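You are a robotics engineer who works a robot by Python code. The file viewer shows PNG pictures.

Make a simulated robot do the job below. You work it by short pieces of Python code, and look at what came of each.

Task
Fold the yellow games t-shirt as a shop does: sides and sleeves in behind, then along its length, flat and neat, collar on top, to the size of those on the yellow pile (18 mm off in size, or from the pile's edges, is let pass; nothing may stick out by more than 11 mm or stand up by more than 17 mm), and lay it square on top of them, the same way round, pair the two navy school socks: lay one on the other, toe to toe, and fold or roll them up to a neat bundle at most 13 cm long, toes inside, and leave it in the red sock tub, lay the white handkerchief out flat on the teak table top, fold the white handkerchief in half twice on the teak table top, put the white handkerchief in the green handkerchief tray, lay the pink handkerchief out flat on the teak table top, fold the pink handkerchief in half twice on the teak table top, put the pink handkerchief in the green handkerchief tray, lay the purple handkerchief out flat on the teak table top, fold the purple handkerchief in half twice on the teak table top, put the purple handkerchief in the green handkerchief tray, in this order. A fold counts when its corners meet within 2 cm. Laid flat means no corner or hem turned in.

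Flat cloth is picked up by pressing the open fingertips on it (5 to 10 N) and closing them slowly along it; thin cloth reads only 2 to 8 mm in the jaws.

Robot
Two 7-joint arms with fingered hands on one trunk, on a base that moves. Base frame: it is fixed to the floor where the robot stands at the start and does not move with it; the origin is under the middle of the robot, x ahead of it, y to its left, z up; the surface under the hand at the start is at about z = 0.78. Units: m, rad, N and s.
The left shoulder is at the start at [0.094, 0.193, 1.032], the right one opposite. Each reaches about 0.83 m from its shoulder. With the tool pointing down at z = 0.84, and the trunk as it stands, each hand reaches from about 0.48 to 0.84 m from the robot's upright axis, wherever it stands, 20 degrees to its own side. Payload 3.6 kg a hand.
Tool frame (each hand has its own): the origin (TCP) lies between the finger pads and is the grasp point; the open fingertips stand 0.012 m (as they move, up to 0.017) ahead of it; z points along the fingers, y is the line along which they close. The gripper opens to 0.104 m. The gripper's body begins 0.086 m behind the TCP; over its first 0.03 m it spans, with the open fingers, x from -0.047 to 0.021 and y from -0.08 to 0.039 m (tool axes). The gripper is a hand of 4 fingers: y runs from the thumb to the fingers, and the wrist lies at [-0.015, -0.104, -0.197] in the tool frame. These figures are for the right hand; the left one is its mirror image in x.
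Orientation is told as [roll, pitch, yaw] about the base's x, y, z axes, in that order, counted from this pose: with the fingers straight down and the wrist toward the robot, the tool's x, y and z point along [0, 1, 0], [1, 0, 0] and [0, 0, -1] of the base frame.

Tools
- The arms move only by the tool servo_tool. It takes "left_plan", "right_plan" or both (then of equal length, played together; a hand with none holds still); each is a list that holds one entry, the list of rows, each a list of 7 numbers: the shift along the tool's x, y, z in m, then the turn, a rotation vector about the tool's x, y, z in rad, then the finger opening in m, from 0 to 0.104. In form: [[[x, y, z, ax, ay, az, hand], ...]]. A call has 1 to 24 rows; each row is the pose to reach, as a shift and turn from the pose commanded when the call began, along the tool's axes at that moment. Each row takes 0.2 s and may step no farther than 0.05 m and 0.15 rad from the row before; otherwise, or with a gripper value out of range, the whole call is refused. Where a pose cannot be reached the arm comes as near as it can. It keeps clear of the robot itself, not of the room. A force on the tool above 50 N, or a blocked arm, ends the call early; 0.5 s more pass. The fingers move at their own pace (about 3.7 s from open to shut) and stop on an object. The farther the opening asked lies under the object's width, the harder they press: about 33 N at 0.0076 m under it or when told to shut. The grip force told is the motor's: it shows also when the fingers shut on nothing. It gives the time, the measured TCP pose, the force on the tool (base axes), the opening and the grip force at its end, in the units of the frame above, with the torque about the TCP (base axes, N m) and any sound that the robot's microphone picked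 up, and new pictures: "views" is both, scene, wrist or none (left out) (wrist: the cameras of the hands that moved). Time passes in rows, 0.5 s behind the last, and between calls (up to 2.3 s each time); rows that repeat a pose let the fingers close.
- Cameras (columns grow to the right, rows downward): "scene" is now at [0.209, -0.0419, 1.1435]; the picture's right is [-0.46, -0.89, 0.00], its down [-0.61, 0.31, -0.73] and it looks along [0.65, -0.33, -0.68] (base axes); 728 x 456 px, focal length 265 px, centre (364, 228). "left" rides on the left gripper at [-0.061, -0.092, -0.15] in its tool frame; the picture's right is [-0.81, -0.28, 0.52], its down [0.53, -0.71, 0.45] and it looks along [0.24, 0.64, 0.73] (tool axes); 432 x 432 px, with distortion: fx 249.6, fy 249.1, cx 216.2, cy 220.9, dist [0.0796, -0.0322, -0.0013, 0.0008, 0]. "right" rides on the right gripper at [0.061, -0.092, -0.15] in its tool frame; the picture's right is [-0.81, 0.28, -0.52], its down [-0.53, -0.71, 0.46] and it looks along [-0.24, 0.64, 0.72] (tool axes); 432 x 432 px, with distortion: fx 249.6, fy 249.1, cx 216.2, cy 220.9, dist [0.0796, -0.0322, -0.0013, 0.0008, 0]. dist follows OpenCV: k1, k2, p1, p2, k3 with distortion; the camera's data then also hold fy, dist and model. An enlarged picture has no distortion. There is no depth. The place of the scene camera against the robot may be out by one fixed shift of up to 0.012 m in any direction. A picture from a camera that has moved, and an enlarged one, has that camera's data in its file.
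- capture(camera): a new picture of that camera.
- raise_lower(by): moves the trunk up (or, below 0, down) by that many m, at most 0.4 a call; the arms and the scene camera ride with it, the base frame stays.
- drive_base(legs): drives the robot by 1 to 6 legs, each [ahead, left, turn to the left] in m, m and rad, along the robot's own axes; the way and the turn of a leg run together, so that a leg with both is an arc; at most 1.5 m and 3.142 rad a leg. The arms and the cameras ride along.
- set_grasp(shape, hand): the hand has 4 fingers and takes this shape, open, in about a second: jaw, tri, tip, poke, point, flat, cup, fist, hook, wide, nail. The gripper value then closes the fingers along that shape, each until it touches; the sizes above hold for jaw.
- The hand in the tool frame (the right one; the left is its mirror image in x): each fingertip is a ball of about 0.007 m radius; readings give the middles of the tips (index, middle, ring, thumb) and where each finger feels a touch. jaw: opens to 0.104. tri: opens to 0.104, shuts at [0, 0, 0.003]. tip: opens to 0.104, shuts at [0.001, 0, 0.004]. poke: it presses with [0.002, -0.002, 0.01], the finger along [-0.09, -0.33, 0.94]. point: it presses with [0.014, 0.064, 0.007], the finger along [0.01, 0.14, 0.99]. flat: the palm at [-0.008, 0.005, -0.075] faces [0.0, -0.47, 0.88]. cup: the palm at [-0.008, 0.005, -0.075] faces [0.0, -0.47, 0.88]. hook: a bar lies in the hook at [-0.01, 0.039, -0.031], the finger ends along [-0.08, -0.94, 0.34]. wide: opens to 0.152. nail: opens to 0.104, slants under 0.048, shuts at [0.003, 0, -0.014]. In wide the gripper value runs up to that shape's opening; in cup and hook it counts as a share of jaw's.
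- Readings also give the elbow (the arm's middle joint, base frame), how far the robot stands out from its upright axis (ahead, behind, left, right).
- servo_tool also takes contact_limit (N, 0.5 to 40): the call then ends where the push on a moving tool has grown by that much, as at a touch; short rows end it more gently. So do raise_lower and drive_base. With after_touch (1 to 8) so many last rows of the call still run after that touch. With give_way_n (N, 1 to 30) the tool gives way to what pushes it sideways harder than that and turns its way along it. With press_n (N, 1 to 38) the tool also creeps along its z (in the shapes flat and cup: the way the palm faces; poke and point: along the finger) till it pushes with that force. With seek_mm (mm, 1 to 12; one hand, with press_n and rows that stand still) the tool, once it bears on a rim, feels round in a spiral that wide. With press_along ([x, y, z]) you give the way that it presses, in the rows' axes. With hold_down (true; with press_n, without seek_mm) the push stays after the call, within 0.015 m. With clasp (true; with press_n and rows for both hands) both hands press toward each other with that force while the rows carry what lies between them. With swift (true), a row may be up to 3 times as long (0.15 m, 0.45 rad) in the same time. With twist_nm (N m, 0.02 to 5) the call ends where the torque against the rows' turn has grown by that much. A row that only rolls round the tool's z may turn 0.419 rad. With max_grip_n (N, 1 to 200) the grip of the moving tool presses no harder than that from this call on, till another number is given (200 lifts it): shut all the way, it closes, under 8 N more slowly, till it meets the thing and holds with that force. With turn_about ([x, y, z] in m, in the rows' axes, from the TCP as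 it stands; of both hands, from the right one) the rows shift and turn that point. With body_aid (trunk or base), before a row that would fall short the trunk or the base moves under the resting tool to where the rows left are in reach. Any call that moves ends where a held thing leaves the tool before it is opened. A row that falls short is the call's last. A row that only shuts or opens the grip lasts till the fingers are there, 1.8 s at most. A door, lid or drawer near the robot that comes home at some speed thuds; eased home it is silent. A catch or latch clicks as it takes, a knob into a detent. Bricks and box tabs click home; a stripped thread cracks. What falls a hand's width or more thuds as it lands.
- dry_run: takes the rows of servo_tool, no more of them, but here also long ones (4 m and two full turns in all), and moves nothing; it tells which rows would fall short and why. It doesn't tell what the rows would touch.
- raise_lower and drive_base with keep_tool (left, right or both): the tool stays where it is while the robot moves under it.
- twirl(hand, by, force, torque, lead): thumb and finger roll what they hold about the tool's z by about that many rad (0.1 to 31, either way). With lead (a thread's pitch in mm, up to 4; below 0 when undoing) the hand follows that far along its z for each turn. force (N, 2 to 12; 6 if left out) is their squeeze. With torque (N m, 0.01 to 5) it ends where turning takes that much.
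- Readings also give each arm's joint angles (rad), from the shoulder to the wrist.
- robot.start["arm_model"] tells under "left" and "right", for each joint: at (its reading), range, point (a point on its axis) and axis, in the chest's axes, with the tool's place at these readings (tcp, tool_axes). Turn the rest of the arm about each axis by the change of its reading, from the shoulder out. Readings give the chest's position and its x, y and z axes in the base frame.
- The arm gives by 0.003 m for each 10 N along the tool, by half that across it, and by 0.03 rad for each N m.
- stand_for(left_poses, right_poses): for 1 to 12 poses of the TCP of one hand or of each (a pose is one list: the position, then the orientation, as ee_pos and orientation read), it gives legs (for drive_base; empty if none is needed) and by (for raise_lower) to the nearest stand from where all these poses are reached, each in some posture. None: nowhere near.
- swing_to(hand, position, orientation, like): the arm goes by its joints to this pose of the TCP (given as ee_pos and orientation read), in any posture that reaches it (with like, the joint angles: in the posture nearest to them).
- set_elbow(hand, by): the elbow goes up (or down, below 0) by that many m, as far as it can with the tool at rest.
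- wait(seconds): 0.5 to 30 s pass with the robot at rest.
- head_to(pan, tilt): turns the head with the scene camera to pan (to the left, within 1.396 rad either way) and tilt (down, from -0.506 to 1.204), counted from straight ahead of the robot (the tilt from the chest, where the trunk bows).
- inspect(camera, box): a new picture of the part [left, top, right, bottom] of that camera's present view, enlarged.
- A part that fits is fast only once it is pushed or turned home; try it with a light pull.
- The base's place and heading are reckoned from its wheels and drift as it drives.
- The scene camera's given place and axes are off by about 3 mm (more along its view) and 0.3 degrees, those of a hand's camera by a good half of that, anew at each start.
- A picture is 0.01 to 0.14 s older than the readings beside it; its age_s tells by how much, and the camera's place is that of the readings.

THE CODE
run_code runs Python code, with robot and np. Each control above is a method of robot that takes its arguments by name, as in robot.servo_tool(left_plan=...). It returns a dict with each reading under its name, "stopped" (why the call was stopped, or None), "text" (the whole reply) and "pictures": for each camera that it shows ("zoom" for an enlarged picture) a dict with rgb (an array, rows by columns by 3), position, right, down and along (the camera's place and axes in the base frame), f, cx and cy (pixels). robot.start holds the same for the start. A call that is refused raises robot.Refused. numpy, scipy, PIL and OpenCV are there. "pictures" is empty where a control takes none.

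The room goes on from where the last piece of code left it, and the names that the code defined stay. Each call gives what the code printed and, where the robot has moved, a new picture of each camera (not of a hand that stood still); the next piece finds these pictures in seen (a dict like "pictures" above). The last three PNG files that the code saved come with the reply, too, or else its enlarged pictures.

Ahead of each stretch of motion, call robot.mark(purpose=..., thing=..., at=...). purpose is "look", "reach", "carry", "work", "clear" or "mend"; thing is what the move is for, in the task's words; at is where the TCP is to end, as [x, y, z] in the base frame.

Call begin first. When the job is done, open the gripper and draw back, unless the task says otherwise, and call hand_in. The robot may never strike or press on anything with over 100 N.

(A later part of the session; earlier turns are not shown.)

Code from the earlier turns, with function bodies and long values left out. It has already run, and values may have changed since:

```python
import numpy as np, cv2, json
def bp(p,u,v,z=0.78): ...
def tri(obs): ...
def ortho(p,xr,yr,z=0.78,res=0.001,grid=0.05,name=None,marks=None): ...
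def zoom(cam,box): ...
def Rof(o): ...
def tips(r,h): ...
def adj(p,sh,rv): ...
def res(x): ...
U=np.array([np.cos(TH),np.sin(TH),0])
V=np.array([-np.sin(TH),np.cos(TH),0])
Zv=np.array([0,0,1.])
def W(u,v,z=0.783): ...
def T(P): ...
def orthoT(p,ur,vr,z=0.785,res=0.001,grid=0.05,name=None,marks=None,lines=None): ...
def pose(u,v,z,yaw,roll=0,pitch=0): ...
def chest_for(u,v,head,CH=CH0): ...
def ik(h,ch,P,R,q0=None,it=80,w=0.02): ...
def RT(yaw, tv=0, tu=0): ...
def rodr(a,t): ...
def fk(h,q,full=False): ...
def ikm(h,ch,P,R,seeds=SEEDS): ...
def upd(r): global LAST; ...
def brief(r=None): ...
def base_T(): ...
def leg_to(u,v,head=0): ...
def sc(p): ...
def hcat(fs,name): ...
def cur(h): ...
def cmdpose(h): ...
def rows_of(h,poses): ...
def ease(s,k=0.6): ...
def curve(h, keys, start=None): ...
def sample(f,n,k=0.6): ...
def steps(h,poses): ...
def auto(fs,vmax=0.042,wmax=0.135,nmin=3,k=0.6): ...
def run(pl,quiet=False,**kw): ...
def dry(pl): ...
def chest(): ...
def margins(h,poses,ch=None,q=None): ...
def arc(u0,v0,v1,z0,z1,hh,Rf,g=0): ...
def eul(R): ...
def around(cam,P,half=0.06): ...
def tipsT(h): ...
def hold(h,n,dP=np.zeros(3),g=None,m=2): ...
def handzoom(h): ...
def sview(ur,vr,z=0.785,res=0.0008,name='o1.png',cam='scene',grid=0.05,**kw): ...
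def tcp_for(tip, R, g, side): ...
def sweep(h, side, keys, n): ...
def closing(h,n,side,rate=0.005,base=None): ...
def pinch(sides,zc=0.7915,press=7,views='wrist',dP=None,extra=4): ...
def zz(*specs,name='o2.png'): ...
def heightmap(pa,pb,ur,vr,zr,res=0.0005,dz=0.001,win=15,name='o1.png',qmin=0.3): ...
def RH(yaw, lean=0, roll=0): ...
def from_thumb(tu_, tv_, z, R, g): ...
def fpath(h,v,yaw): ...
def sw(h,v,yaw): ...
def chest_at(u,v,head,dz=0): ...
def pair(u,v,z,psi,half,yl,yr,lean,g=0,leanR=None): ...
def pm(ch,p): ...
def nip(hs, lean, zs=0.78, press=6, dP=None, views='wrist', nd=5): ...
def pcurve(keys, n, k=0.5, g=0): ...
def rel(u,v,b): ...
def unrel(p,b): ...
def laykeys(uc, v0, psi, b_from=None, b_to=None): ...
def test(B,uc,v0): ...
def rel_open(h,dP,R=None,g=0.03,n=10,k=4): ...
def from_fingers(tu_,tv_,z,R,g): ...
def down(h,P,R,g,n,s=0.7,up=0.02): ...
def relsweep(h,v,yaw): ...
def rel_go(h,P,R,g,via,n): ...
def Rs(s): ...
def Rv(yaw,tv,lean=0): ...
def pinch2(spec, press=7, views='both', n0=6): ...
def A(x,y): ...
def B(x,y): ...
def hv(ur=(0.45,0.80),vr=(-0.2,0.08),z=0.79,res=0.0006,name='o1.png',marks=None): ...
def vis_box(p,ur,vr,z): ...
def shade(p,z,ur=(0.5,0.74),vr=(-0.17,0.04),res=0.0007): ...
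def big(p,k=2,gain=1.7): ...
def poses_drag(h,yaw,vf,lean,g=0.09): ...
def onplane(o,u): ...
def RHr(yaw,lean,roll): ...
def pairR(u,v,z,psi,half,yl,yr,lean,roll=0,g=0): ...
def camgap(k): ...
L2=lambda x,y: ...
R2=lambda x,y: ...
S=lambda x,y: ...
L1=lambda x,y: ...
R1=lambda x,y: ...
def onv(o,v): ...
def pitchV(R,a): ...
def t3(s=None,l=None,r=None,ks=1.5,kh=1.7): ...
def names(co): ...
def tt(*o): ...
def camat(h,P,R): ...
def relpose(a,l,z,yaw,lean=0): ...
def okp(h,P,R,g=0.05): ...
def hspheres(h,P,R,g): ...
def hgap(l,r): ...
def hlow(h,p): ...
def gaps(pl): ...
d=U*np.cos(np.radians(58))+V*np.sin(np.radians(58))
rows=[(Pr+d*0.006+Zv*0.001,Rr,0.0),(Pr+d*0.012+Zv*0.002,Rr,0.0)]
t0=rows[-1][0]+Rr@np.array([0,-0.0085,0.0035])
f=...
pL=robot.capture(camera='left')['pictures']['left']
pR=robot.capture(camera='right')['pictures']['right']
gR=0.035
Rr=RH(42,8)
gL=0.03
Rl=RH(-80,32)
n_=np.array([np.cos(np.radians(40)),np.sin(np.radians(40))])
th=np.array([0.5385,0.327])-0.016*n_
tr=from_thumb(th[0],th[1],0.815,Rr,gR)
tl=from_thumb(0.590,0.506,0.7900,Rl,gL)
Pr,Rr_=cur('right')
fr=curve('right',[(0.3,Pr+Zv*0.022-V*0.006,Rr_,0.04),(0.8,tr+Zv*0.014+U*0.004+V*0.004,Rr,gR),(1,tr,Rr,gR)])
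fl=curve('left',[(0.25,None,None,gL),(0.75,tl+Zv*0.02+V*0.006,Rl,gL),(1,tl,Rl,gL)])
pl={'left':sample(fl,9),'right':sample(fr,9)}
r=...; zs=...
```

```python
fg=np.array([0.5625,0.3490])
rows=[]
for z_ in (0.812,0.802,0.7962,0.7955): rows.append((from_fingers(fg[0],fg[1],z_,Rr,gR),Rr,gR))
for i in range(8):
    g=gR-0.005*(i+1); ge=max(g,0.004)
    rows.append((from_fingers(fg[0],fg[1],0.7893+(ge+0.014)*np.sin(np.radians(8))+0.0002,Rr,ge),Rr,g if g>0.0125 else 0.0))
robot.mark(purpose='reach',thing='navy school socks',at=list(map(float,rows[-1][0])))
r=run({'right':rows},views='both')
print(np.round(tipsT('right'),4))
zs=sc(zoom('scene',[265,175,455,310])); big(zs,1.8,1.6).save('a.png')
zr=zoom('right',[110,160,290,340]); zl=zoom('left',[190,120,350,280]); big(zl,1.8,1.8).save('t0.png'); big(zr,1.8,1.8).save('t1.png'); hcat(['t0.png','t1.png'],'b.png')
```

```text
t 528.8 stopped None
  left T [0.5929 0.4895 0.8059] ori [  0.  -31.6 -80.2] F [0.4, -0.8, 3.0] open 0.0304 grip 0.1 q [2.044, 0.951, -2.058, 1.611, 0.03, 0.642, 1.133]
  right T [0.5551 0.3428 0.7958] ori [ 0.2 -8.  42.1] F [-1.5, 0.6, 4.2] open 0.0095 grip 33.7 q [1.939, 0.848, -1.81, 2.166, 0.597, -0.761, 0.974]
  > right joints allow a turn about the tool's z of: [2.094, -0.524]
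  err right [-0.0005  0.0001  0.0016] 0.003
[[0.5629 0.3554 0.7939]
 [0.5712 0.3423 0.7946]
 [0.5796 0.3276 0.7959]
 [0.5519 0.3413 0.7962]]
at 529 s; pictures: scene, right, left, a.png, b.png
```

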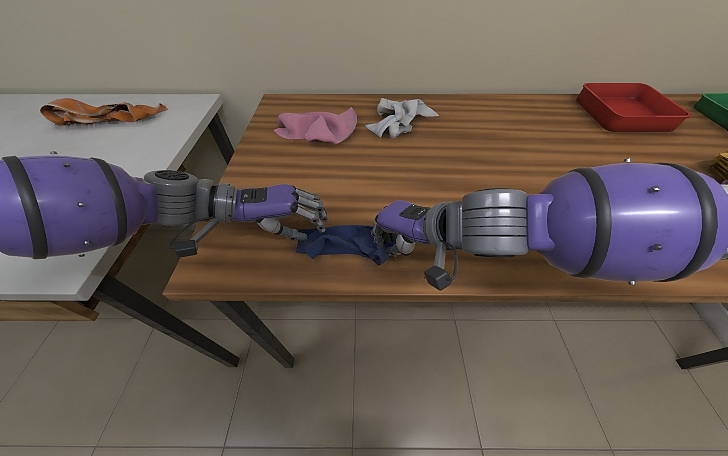

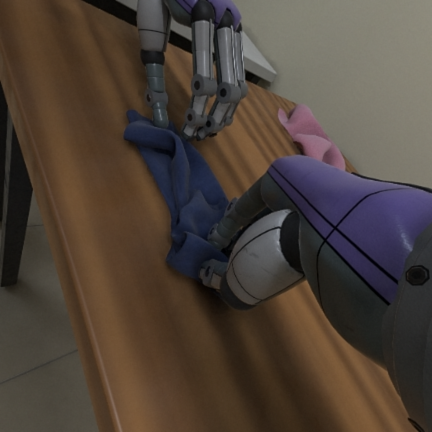

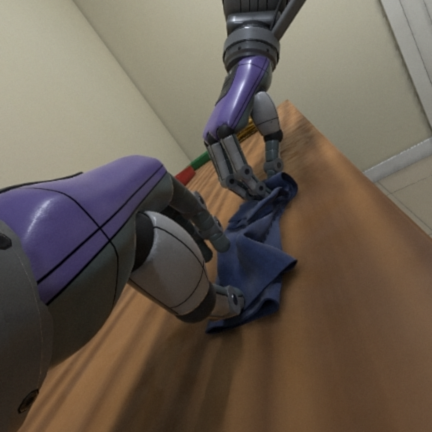

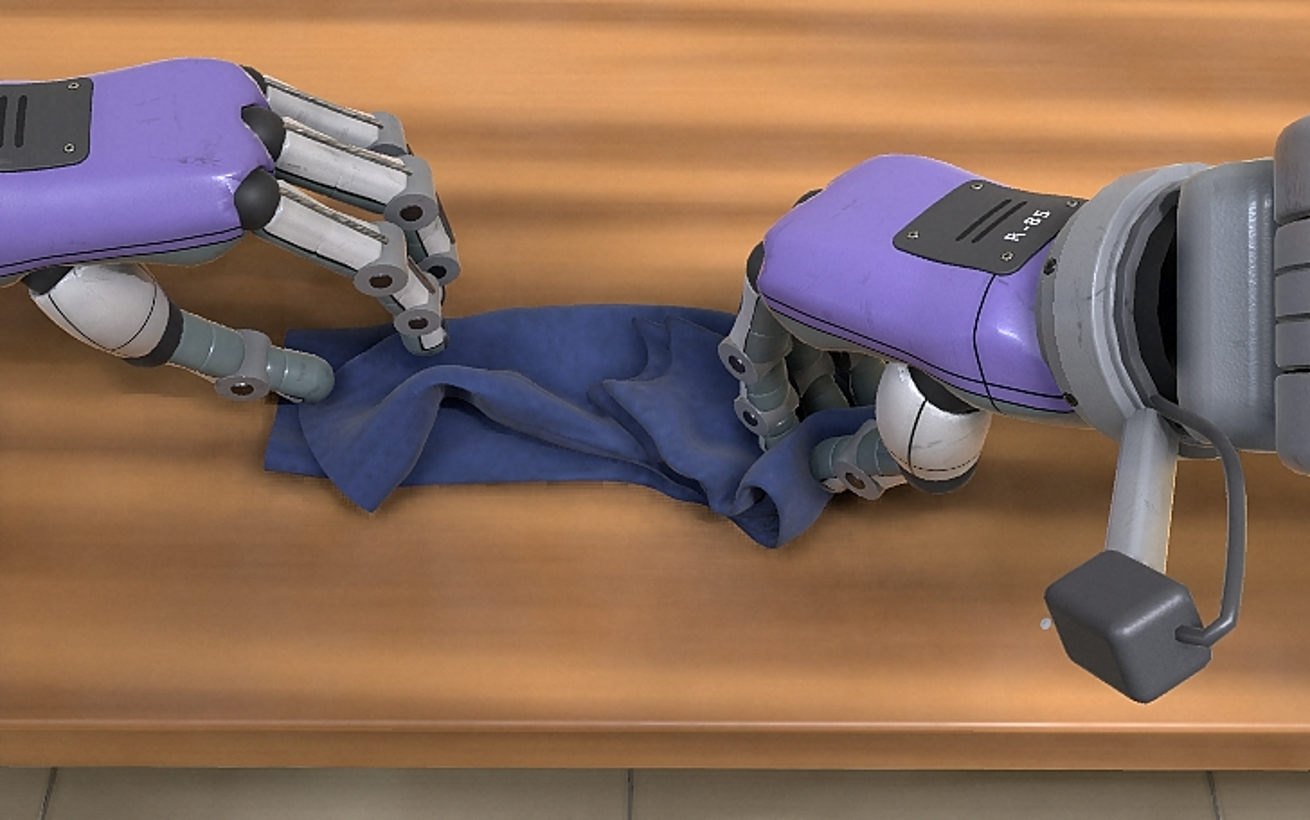

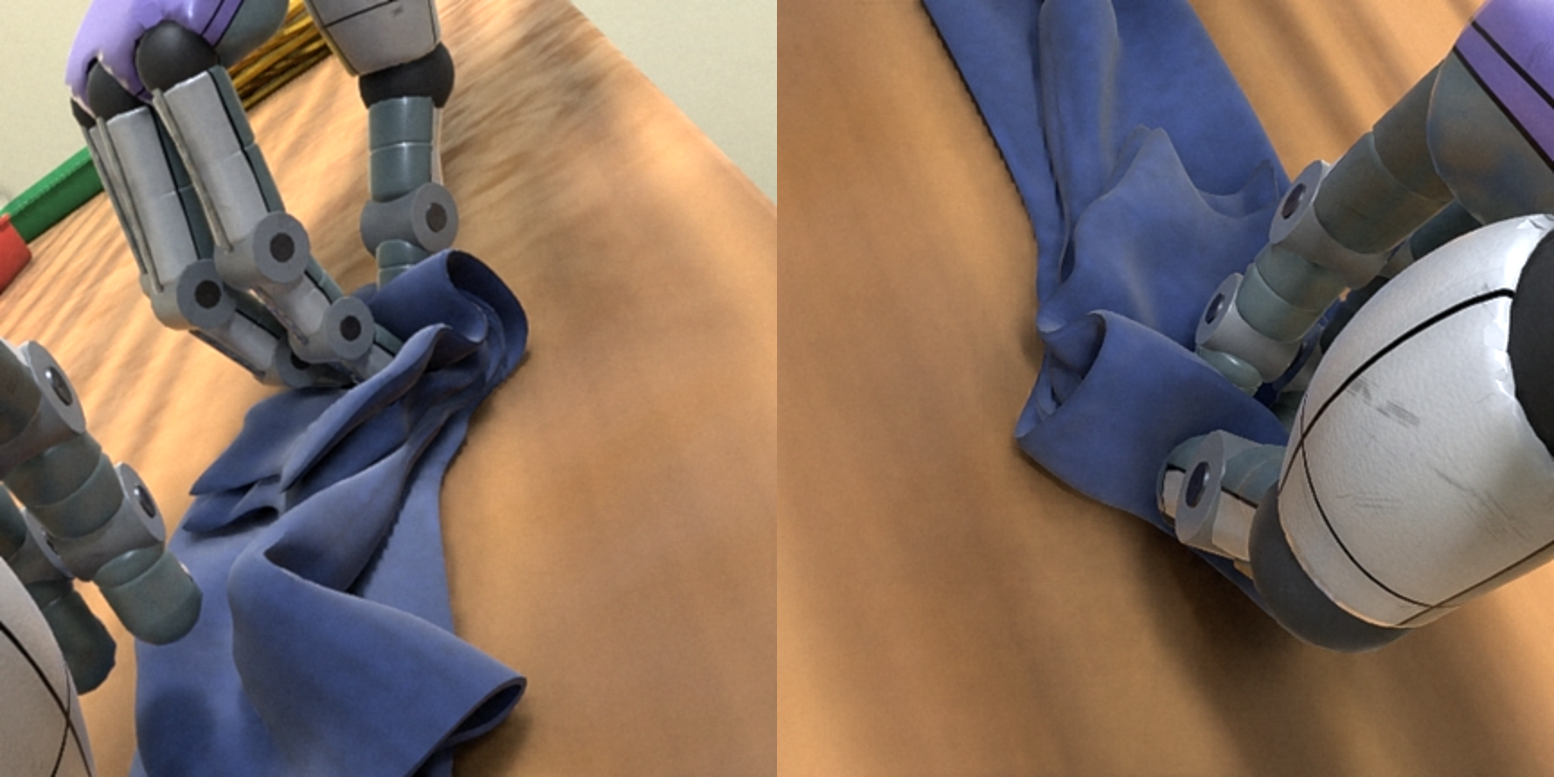

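```python
Pl,Rl_=cmdpose('left')
fr=curve('right',[(0.16,W(0.557,0.347,0.822),RH(47,6),0),(0.46,W(0.572,0.392,0.864),RH(64,-8),0),(0.76,W(0.583,0.450,0.855),RH(85,-25),0),(1,W(0.582,0.476,0.824),RH(98,-35),0)])
fl=curve('left',[(0.40,Pl,Rl_,gL),(0.52,Pl+Zv*0.016+V*0.025,Rl_,gL),(1,W(0.63,0.665,0.875),RH(-62,22),0.04)])
pl=auto({'left':fl,'right':fr},wmax=0.14,k=0.4)
print(len(pl['left']),gaps(pl),margins('right',pl['right'])); r=dry(pl)
if r['text'].startswith('every') and min(gaps(pl))>0.02:
    robot.mark(purpose='work',thing='navy school socks',at=list(map(float,pl['right'][-1][0])))
    r=run(pl,views='both')
    zs=sc(zoom('scene',[265,175,415,280])); big(zs,1.8,1.6).save('a.png')
    pL=robot.capture(camera='left')['pictures']['left']; pR=robot.capture(camera='right')['pictures']['right']
    big(pL,1.8,1.8).save('t0.png'); big(pR,1.8,1.8).save('t1.png'); hcat(['t0.png','t1.png'],'b.png')
    hv((0.50,0.68),(0.34,0.56),z=0.795,res=0.0005)
```

```text
14 [0.08, 0.079, 0.078, 0.069, 0.057, 0.043, 0.036, 0.031, 0.029, 0.034, 0.041, 0.048, 0.061, 0.076] [0.35, 0.35, 0.37, 0.42, 0.5, 0.6, 0.71, 0.7, 0.65, 0.56, 0.48, 0.42, 0.37, 0.33]
every row is in reach
left fingertips at the last pose, as now bent (base frame): [[0.784, 0.449, 0.878], [0.801, 0.453, 0.878], [0.817, 0.457, 0.881], [0.781, 0.491, 0.861]]
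right fingertips at the last pose, as now bent (base frame): [[0.684, 0.312, 0.812], [0.701, 0.307, 0.815], [0.717, 0.303, 0.819], [0.687, 0.3, 0.825]]
t 532.4 stopped None
  left T [0.6298 0.666  0.8739] ori [ -0.4 -22.3 -61.6] F [0.1, -0.2, 0.0] open 0.0377 grip 0.0 q [2.386, 1.244, -2.189, 1.541, -0.293, 0.745, 1.592]
  right T [0.5824 0.4762 0.8239] ori [-0.2 35.2 97.6] F [-0.4, -0.6, -0.2] open 0.0023 grip 32.5 q [2.173, -0.098, -1.843, 1.175, 1.726, -1.302, -0.471]
  > left joints allow a turn about the tool's z of: [5.236, -0.524]
  > right joints allow a turn about the tool's z of: [1.571, -0.524]
  err left [-0.0002  0.001  -0.0011] 0.009
  err right [ 0.0004  0.0002 -0.0001] 0.007
at 532 s; pictures: scene, right, left, a.png, b.png, o1.png
```

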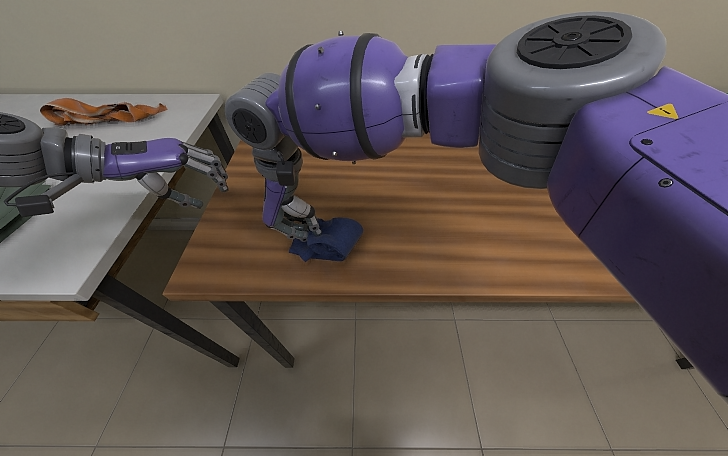

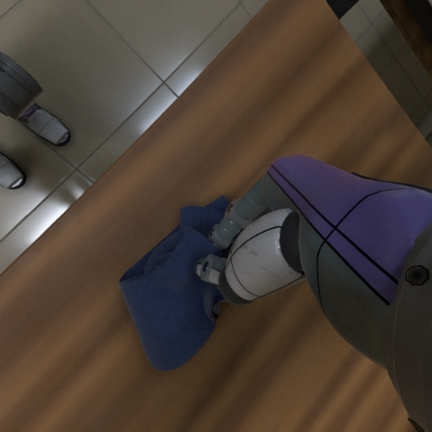

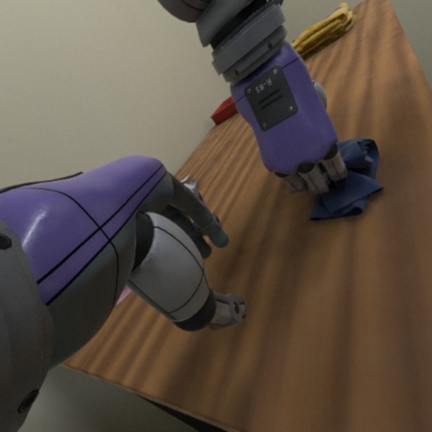

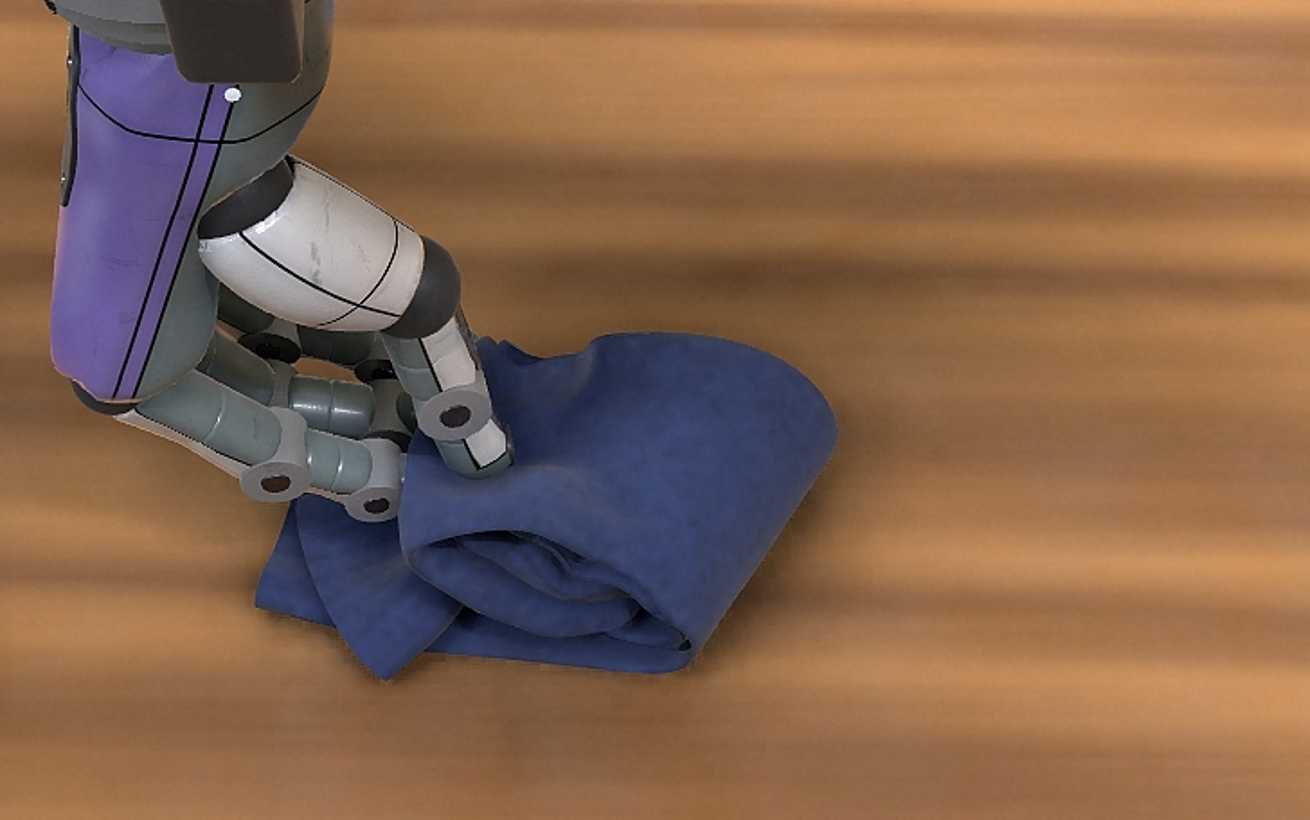

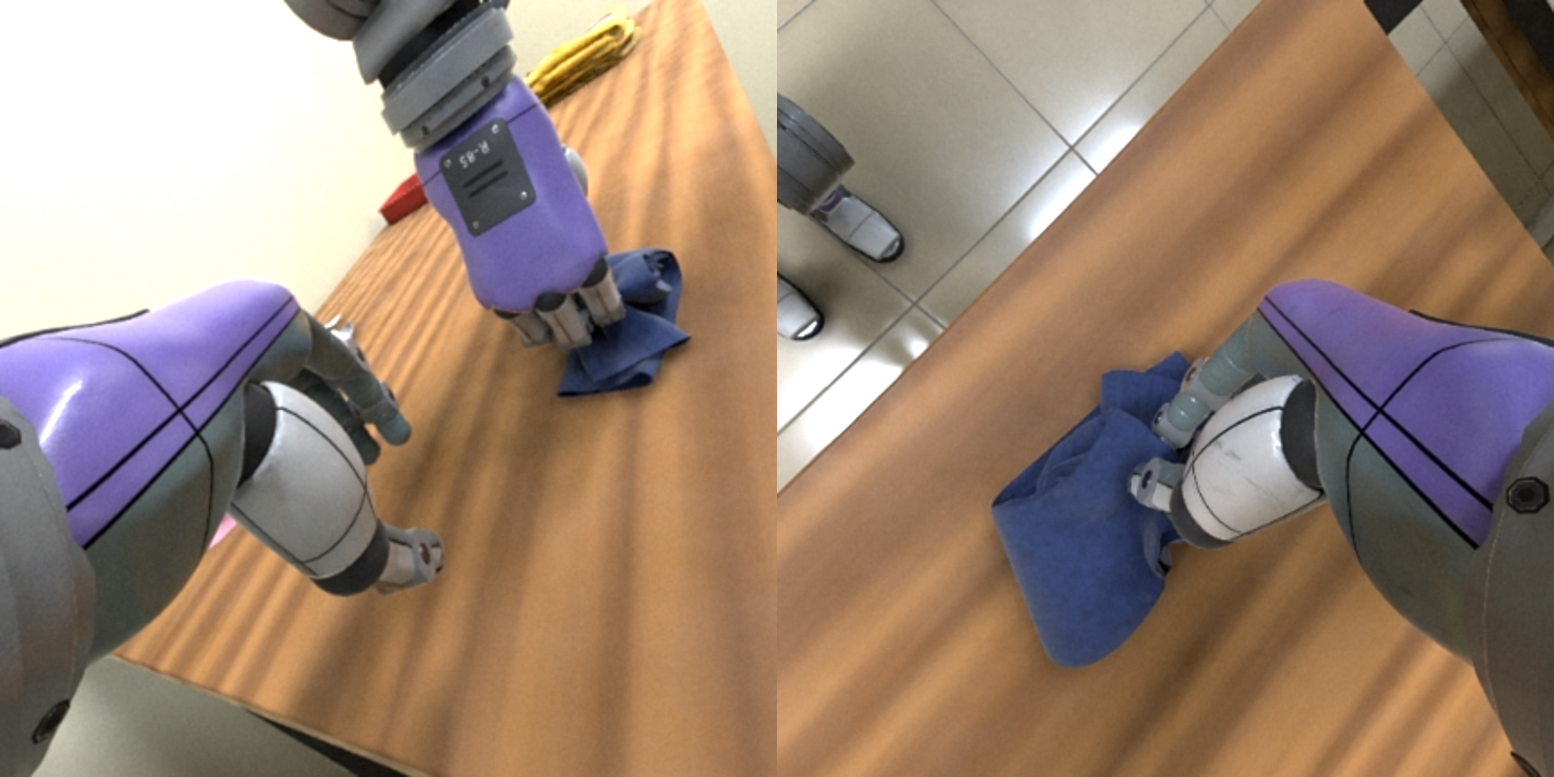

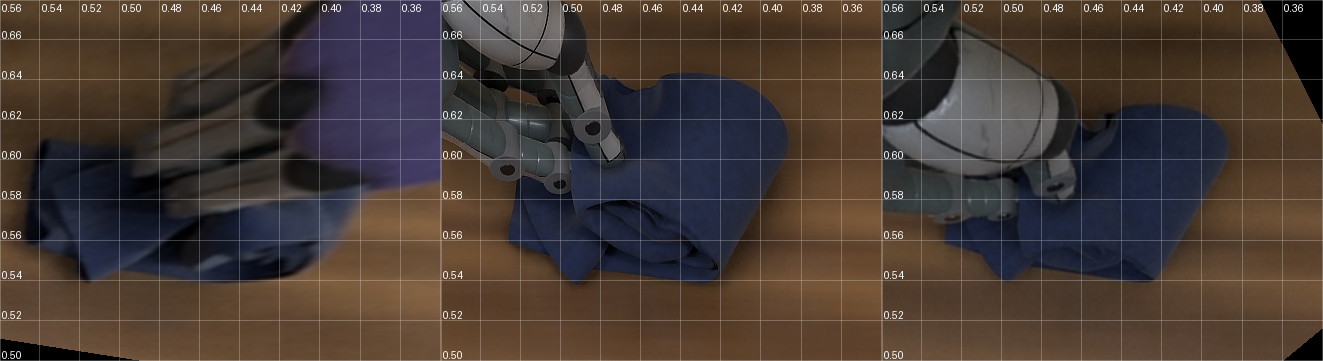

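```python
for ln in (-32,-26,-20,-14):
    fr=curve('right',[(0.5,W(0.578,0.499,0.829),RH(104,(ln-35)/2),0),(1,W(0.573,0.521,0.822),RH(109,ln),0)])
    pl={'right':sample(fr,6)}
    r=dry(pl)
    if r['text'].startswith('every'): break
print(ln,[hgap((*cur('left'),0.04),p) for p in pl['right']])
if r['text'].startswith('every'):
    robot.mark(purpose='work',thing='navy school socks',at=list(map(float,pl['right'][-1][0])))
    r=run(pl,views='both')
    zs=sc(zoom('scene',[245,175,395,280])); big(zs,1.8,1.6).save('a.png')
    hv((0.50,0.68),(0.37,0.59),z=0.795,res=0.0005)
```

```text
every row is in reach
right fingertips at the last pose, as now bent (base frame): [[0.686, 0.357, 0.81], [0.703, 0.352, 0.817], [0.719, 0.352, 0.82], [0.687, 0.346, 0.822]]
-32 [0.073, 0.066, 0.06, 0.055, 0.052, 0.051]
t 534.0 stopped None
  left T [0.6298 0.6655 0.8731] ori [ -0.4 -22.3 -61.6] F [0.1, -0.3, 0.1] open 0.0377 grip 0.1 q [2.384, 1.243, -2.189, 1.543, -0.293, 0.744, 1.59]
  right T [0.5733 0.5207 0.8212] ori [1.000e-01 3.190e+01 1.092e+02] F [-0.5, -0.4, -0.6] open 0.0022 grip 32.7 q [2.032, -0.183, -1.641, 1.075, 1.562, -1.408, -0.656]
  > right joints allow a turn about the tool's z of: [2.094, -0.349]
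  err right [ 0.0003 -0.0003 -0.0008] 0.004
at 534 s; pictures: scene, right, a.png, o1.png
```

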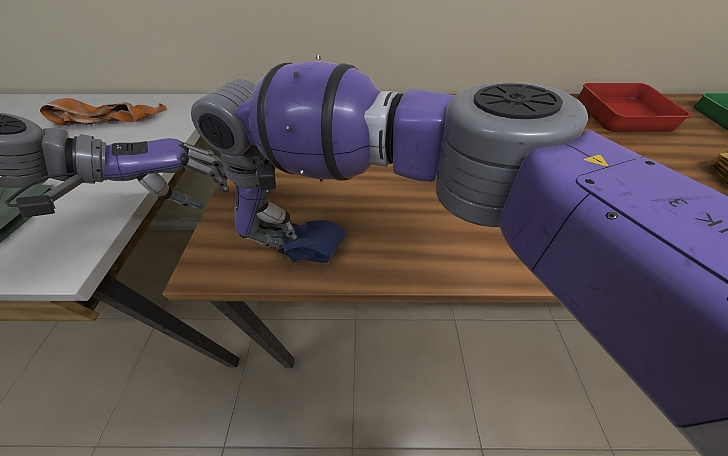

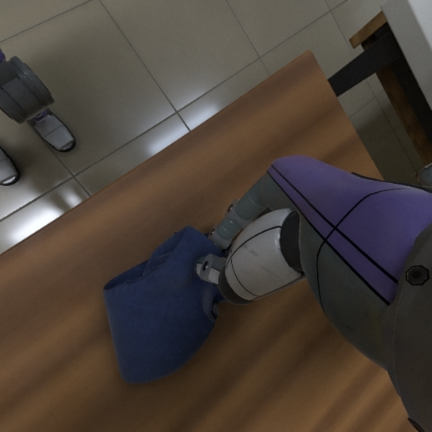

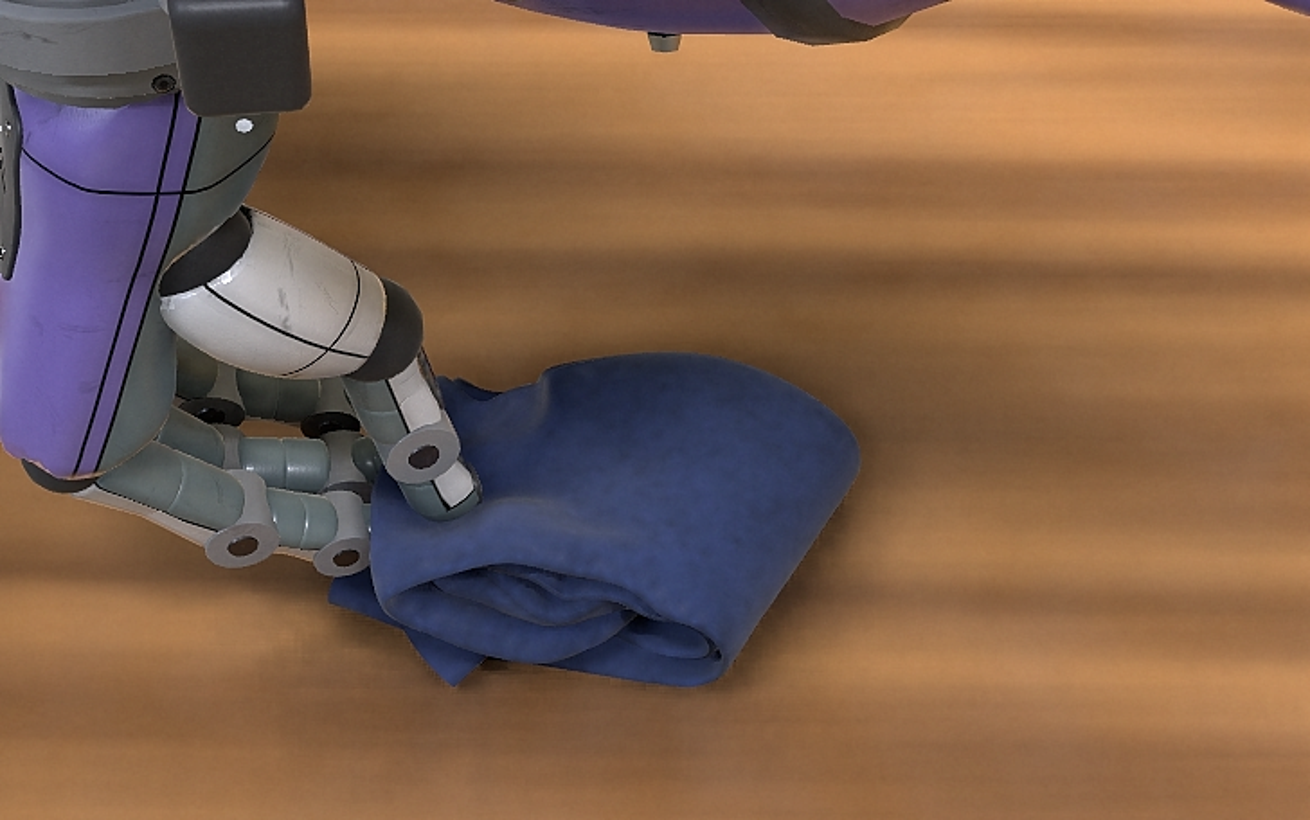

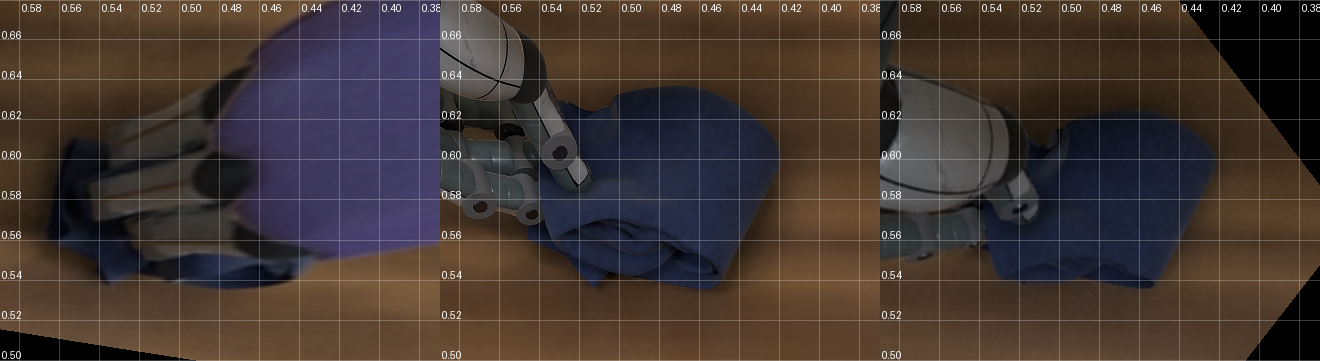

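```python
Pr,Rr=cur('right'); d=U*np.cos(np.radians(103))+V*np.sin(np.radians(103))
rows=sample(curve('right',[(1,Pr+d*0.021-Zv*0.001,RH(110,-25),0.0)]),4)
t0=rows[-1][0]+rows[-1][1]@np.array([0,-0.0085,0.0035]); print(T(t0))
f=curve('right',[(0.4,t0+d*0.001-Zv*0.001,RH(108,-14),0.020),(1,t0+d*0.003-Zv*0.012,RH(104,4),0.046)],start=(t0,rows[-1][1],0.003))
for i in range(8):
    p_,R_,g=f((i+1)/8); rows.append((tcp_for(p_,R_,g,-1),R_,max(g,0.013)))
fl=curve('left',[(0.5,W(0.66,0.72,0.915),RH(-45,12),0.05),(1,W(0.69,0.73,0.95),RH(-28,5),0.05)])
pl={'right':rows,'left':sample(fl,len(rows),0.3)}
print([hlow('right',p) for p in rows],gaps(pl)); r=dry(pl)
if r['text'].startswith('every') and min(gaps(pl))>0.02:
    robot.mark(purpose='work',thing='navy school socks',at=list(map(float,rows[-1][0])))
    r=run(pl,views='both')
    zs=sc(zoom('scene',[235,175,385,280])); big(zs,1.8,1.6).save('a.png')
    hv((0.50,0.68),(0.39,0.61),z=0.795,res=0.0005)
```

```text
[0.57169511 0.53258176 0.82062018]
[0.807, 0.807, 0.807, 0.807, 0.804, 0.804, 0.804, 0.804, 0.804, 0.804, 0.804, 0.801] [0.06, 0.069, 0.08, 0.091, 0.103, 0.114, 0.123, 0.132, 0.14, 0.147, 0.153, 0.157]
every row is in reach
left fingertips at the last pose, as now bent (base frame): [[0.876, 0.494, 0.949], [0.888, 0.507, 0.949], [0.9, 0.518, 0.953], [0.841, 0.537, 0.945]]
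right fingertips at the last pose, as now bent (base frame): [[0.69, 0.407, 0.811], [0.706, 0.397, 0.813], [0.722, 0.394, 0.815], [0.689, 0.391, 0.815]]
t 536.8 stopped None
  left T [0.6898 0.7301 0.9499] ori [  0.4  -5.1 -28.2] F [0.4, -0.1, 0.3] open 0.0486 grip 0.1 q [2.595, 1.18, -2.098, 1.525, -1.222, 0.766, 2.871]
  right T [0.5633 0.5644 0.8147] ori [  0.3  -3.8 103.9] F [-0.5, -0.2, -0.4] open 0.0428 grip 0.1 q [1.787, 0.054, -1.388, 1.241, 1.679, -1.07, -0.794]
  > left joints allow a turn about the tool's z of: [1.222, 0.0]
  > right joints allow a turn about the tool's z of: [2.618, -0.698]
  err right [-0.0006  0.0001  0.0005] 0.006
  err left [-0.0002  0.0001 -0.0001] 0.008
at 537 s; pictures: scene, right, left, a.png, o1.png
```

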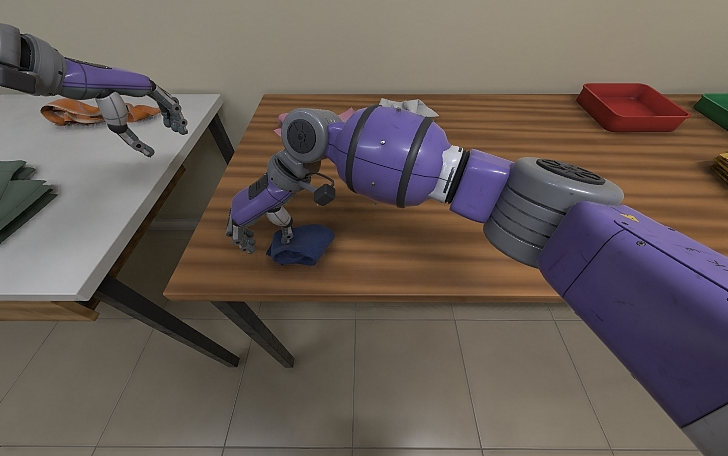

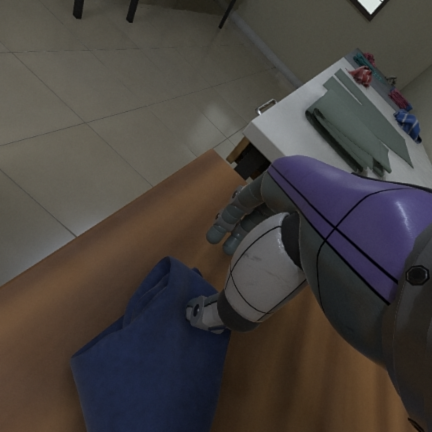

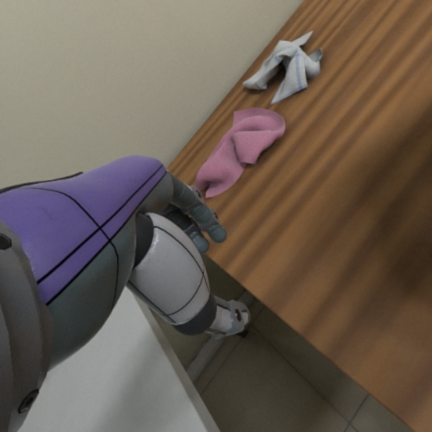

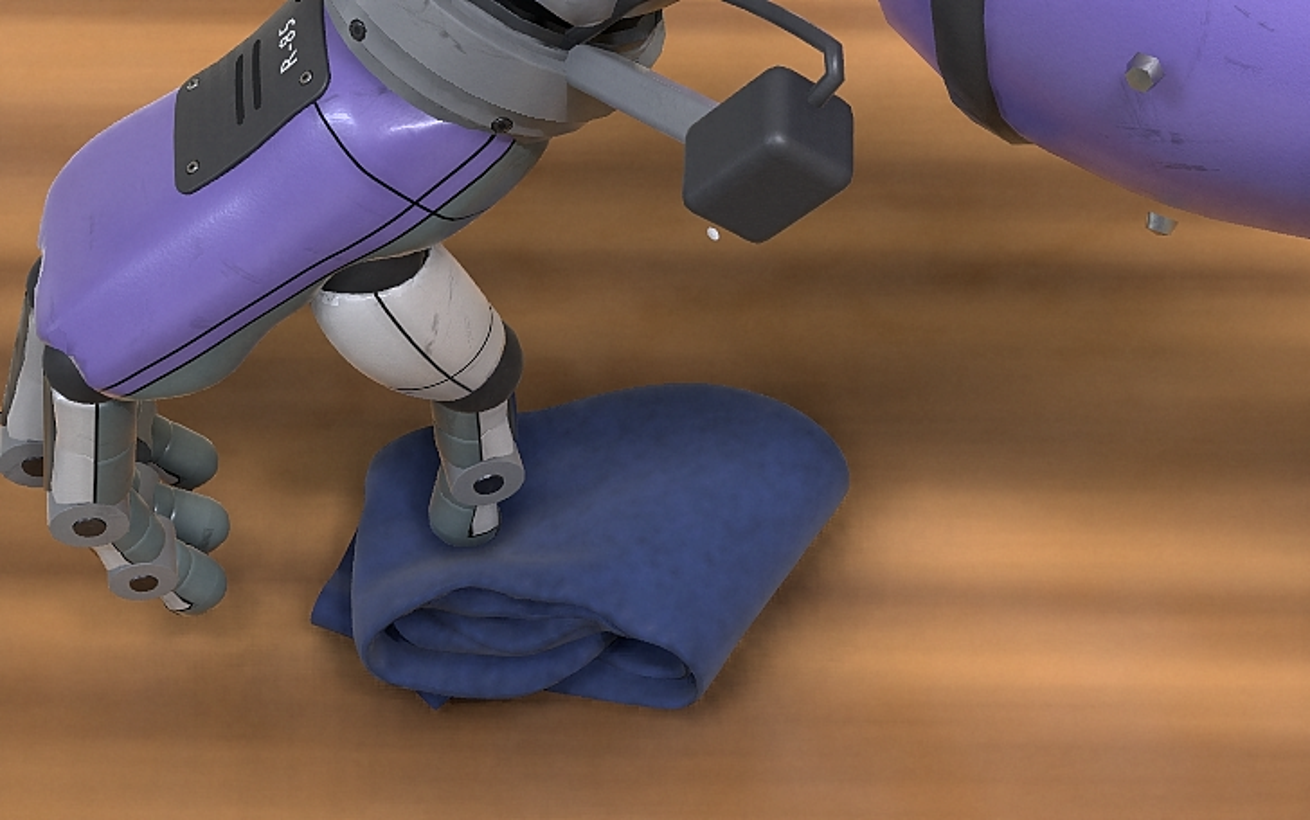

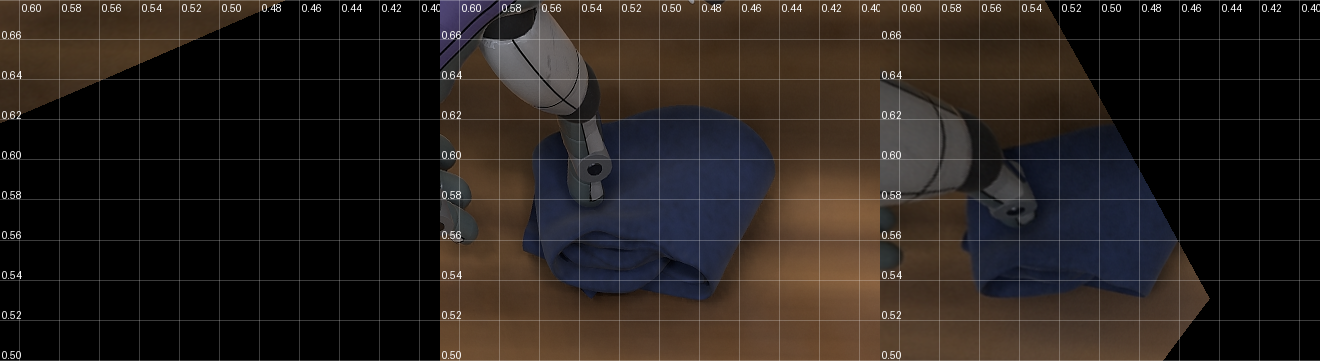

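```python
Pr,Rr_=cur('right'); Rr=RH(109,0); g0=0.062
fg=(0.572,0.502)
a=from_fingers(*fg,0.832,Rr,g0); b=from_fingers(*fg,0.7972,Rr,g0)
f=curve('right',[(0.25,Pr+Zv*0.022-V*0.008,Rr_,0.05),(0.72,a,Rr,g0),(1,b,Rr,g0)])
rows=sample(f,10)
for g in (0.056,0.050,0.044,0.038,0.032,0.026,0.024,0.024): rows.append((from_fingers(*fg,0.7972,Rr,g),Rr,g))
pl={'right':rows}; print(steps('right',rows)); r=dry(pl)
if r['text'].startswith('every'):
    robot.mark(purpose='work',thing='navy school socks',at=list(map(float,rows[-1][0])))
    r=run(pl,views='both')
    print(np.round(tipsT('right'),4))
    zs=sc(zoom('scene',[235,175,385,280])); big(zs,1.8,1.6).save('a.png')
```

```text
(np.float64(0.03579121776476072), np.float64(0.03130685134523419))
every row is in reach
right fingertips at the last pose, as now bent (base frame): [[0.679, 0.34, 0.797], [0.696, 0.341, 0.797], [0.713, 0.343, 0.801], [0.69, 0.28, 0.797]]
t 540.8 stopped None
  left T [0.6898 0.7298 0.9504] ori [  0.5  -5.2 -28.2] F [0.3, -0.2, 0.1] open 0.0486 grip 0.1 q [2.595, 1.18, -2.098, 1.525, -1.22, 0.764, 2.868]
  right T [0.5789 0.4831 0.8018] ori [ -0.3  -0.4 109.1] F [-0.6, -1.9, 4.0] open 0.0226 grip 0.1 q [1.78, 0.218, -1.381, 1.307, 1.73, -1.171, -0.967]
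  > right joints allow a turn about the tool's z of: [3.491, -1.047]
  err right [ 0.0007 -0.001   0.0011] 0.009
[[0.567  0.4977 0.7977]
 [0.5833 0.5046 0.798 ]
 [0.5993 0.5114 0.8023]
 [0.5866 0.4638 0.7985]]
at 541 s; pictures: scene, right, a.png
```

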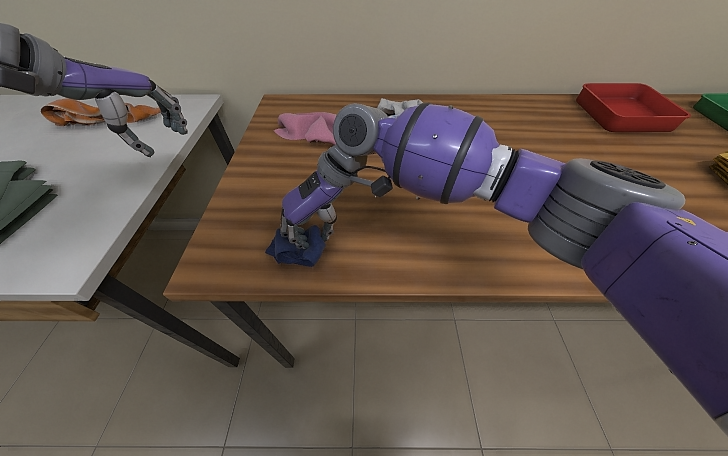

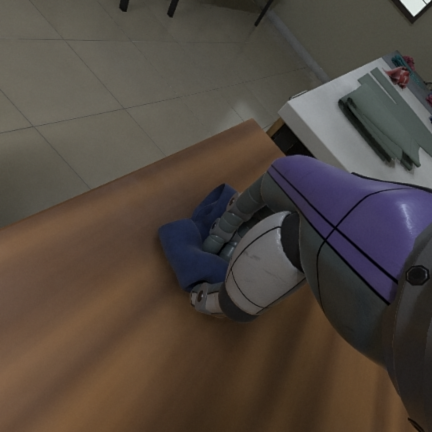

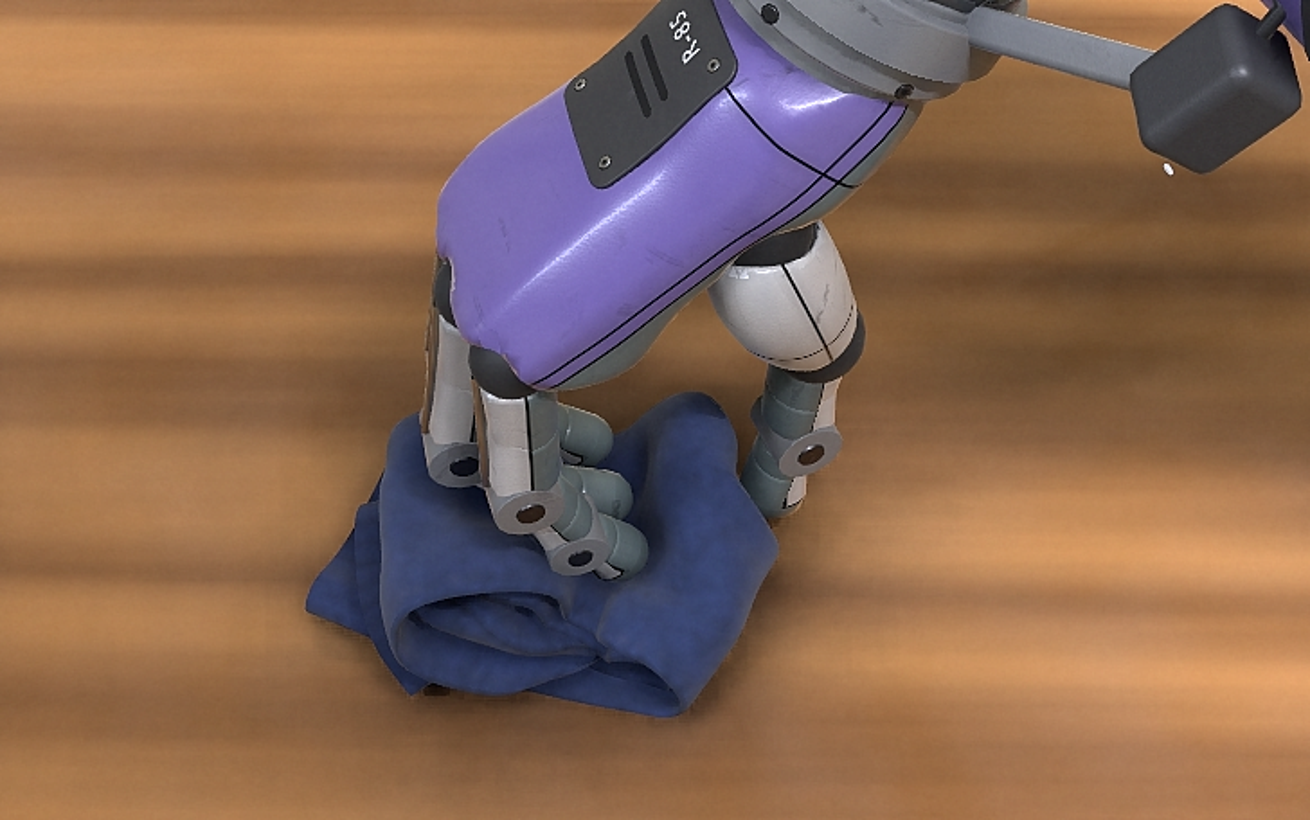

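```python
Pr,Rr_=cur('right'); Rr=RH(14,0)
f=curve('right',[(0.22,Pr+Zv*0.038-V*0.004,Rr_,0.04),(1,W(0.572,0.508,0.858),Rr,0.10)])
pl=auto({'right':f},wmax=0.14,k=0.4); print(len(pl['right']),[hgap((*cur('left'),0.05),p) for p in pl['right']][-3:]); r=dry(pl)
if r['text'].startswith('every'):
    robot.mark(purpose='reach',thing='navy school socks',at=list(map(float,W(0.572,0.508,0.795))))
    r=run(pl,views='both')
    zs=sc(zoom('scene',[235,175,385,280])); big(zs,1.8,1.6).save('a.png')
    hv((0.50,0.68),(0.39,0.61),z=0.795,res=0.0005)
```

```text
19 [0.194, 0.187, 0.177]
every row is in reach
right fingertips at the last pose, as now bent (base frame): [[0.706, 0.342, 0.854], [0.706, 0.325, 0.854], [0.706, 0.308, 0.858], [0.667, 0.337, 0.855]]
t 545.2 stopped None
  left T [0.69   0.7298 0.9504] ori [  0.5  -5.2 -28.3] F [0.5, -0.2, 0.1] open 0.0486 grip 0.1 q [2.597, 1.18, -2.098, 1.525, -1.22, 0.766, 2.869]
  right T [0.5714 0.5088 0.8575] ori [ 0.   0.2 14. ] F [-0.6, -0.5, -0.7] open 0.0967 grip 0.1 q [1.88, 0.127, -1.484, 1.813, 0.703, -1.562, 1.372]
  > right joints allow a turn about the tool's z of: [1.571, -2.618]
  err right [-0.0006  0.0008 -0.0005] 0.004
at 545 s; pictures: scene, right, a.png, o1.png
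```

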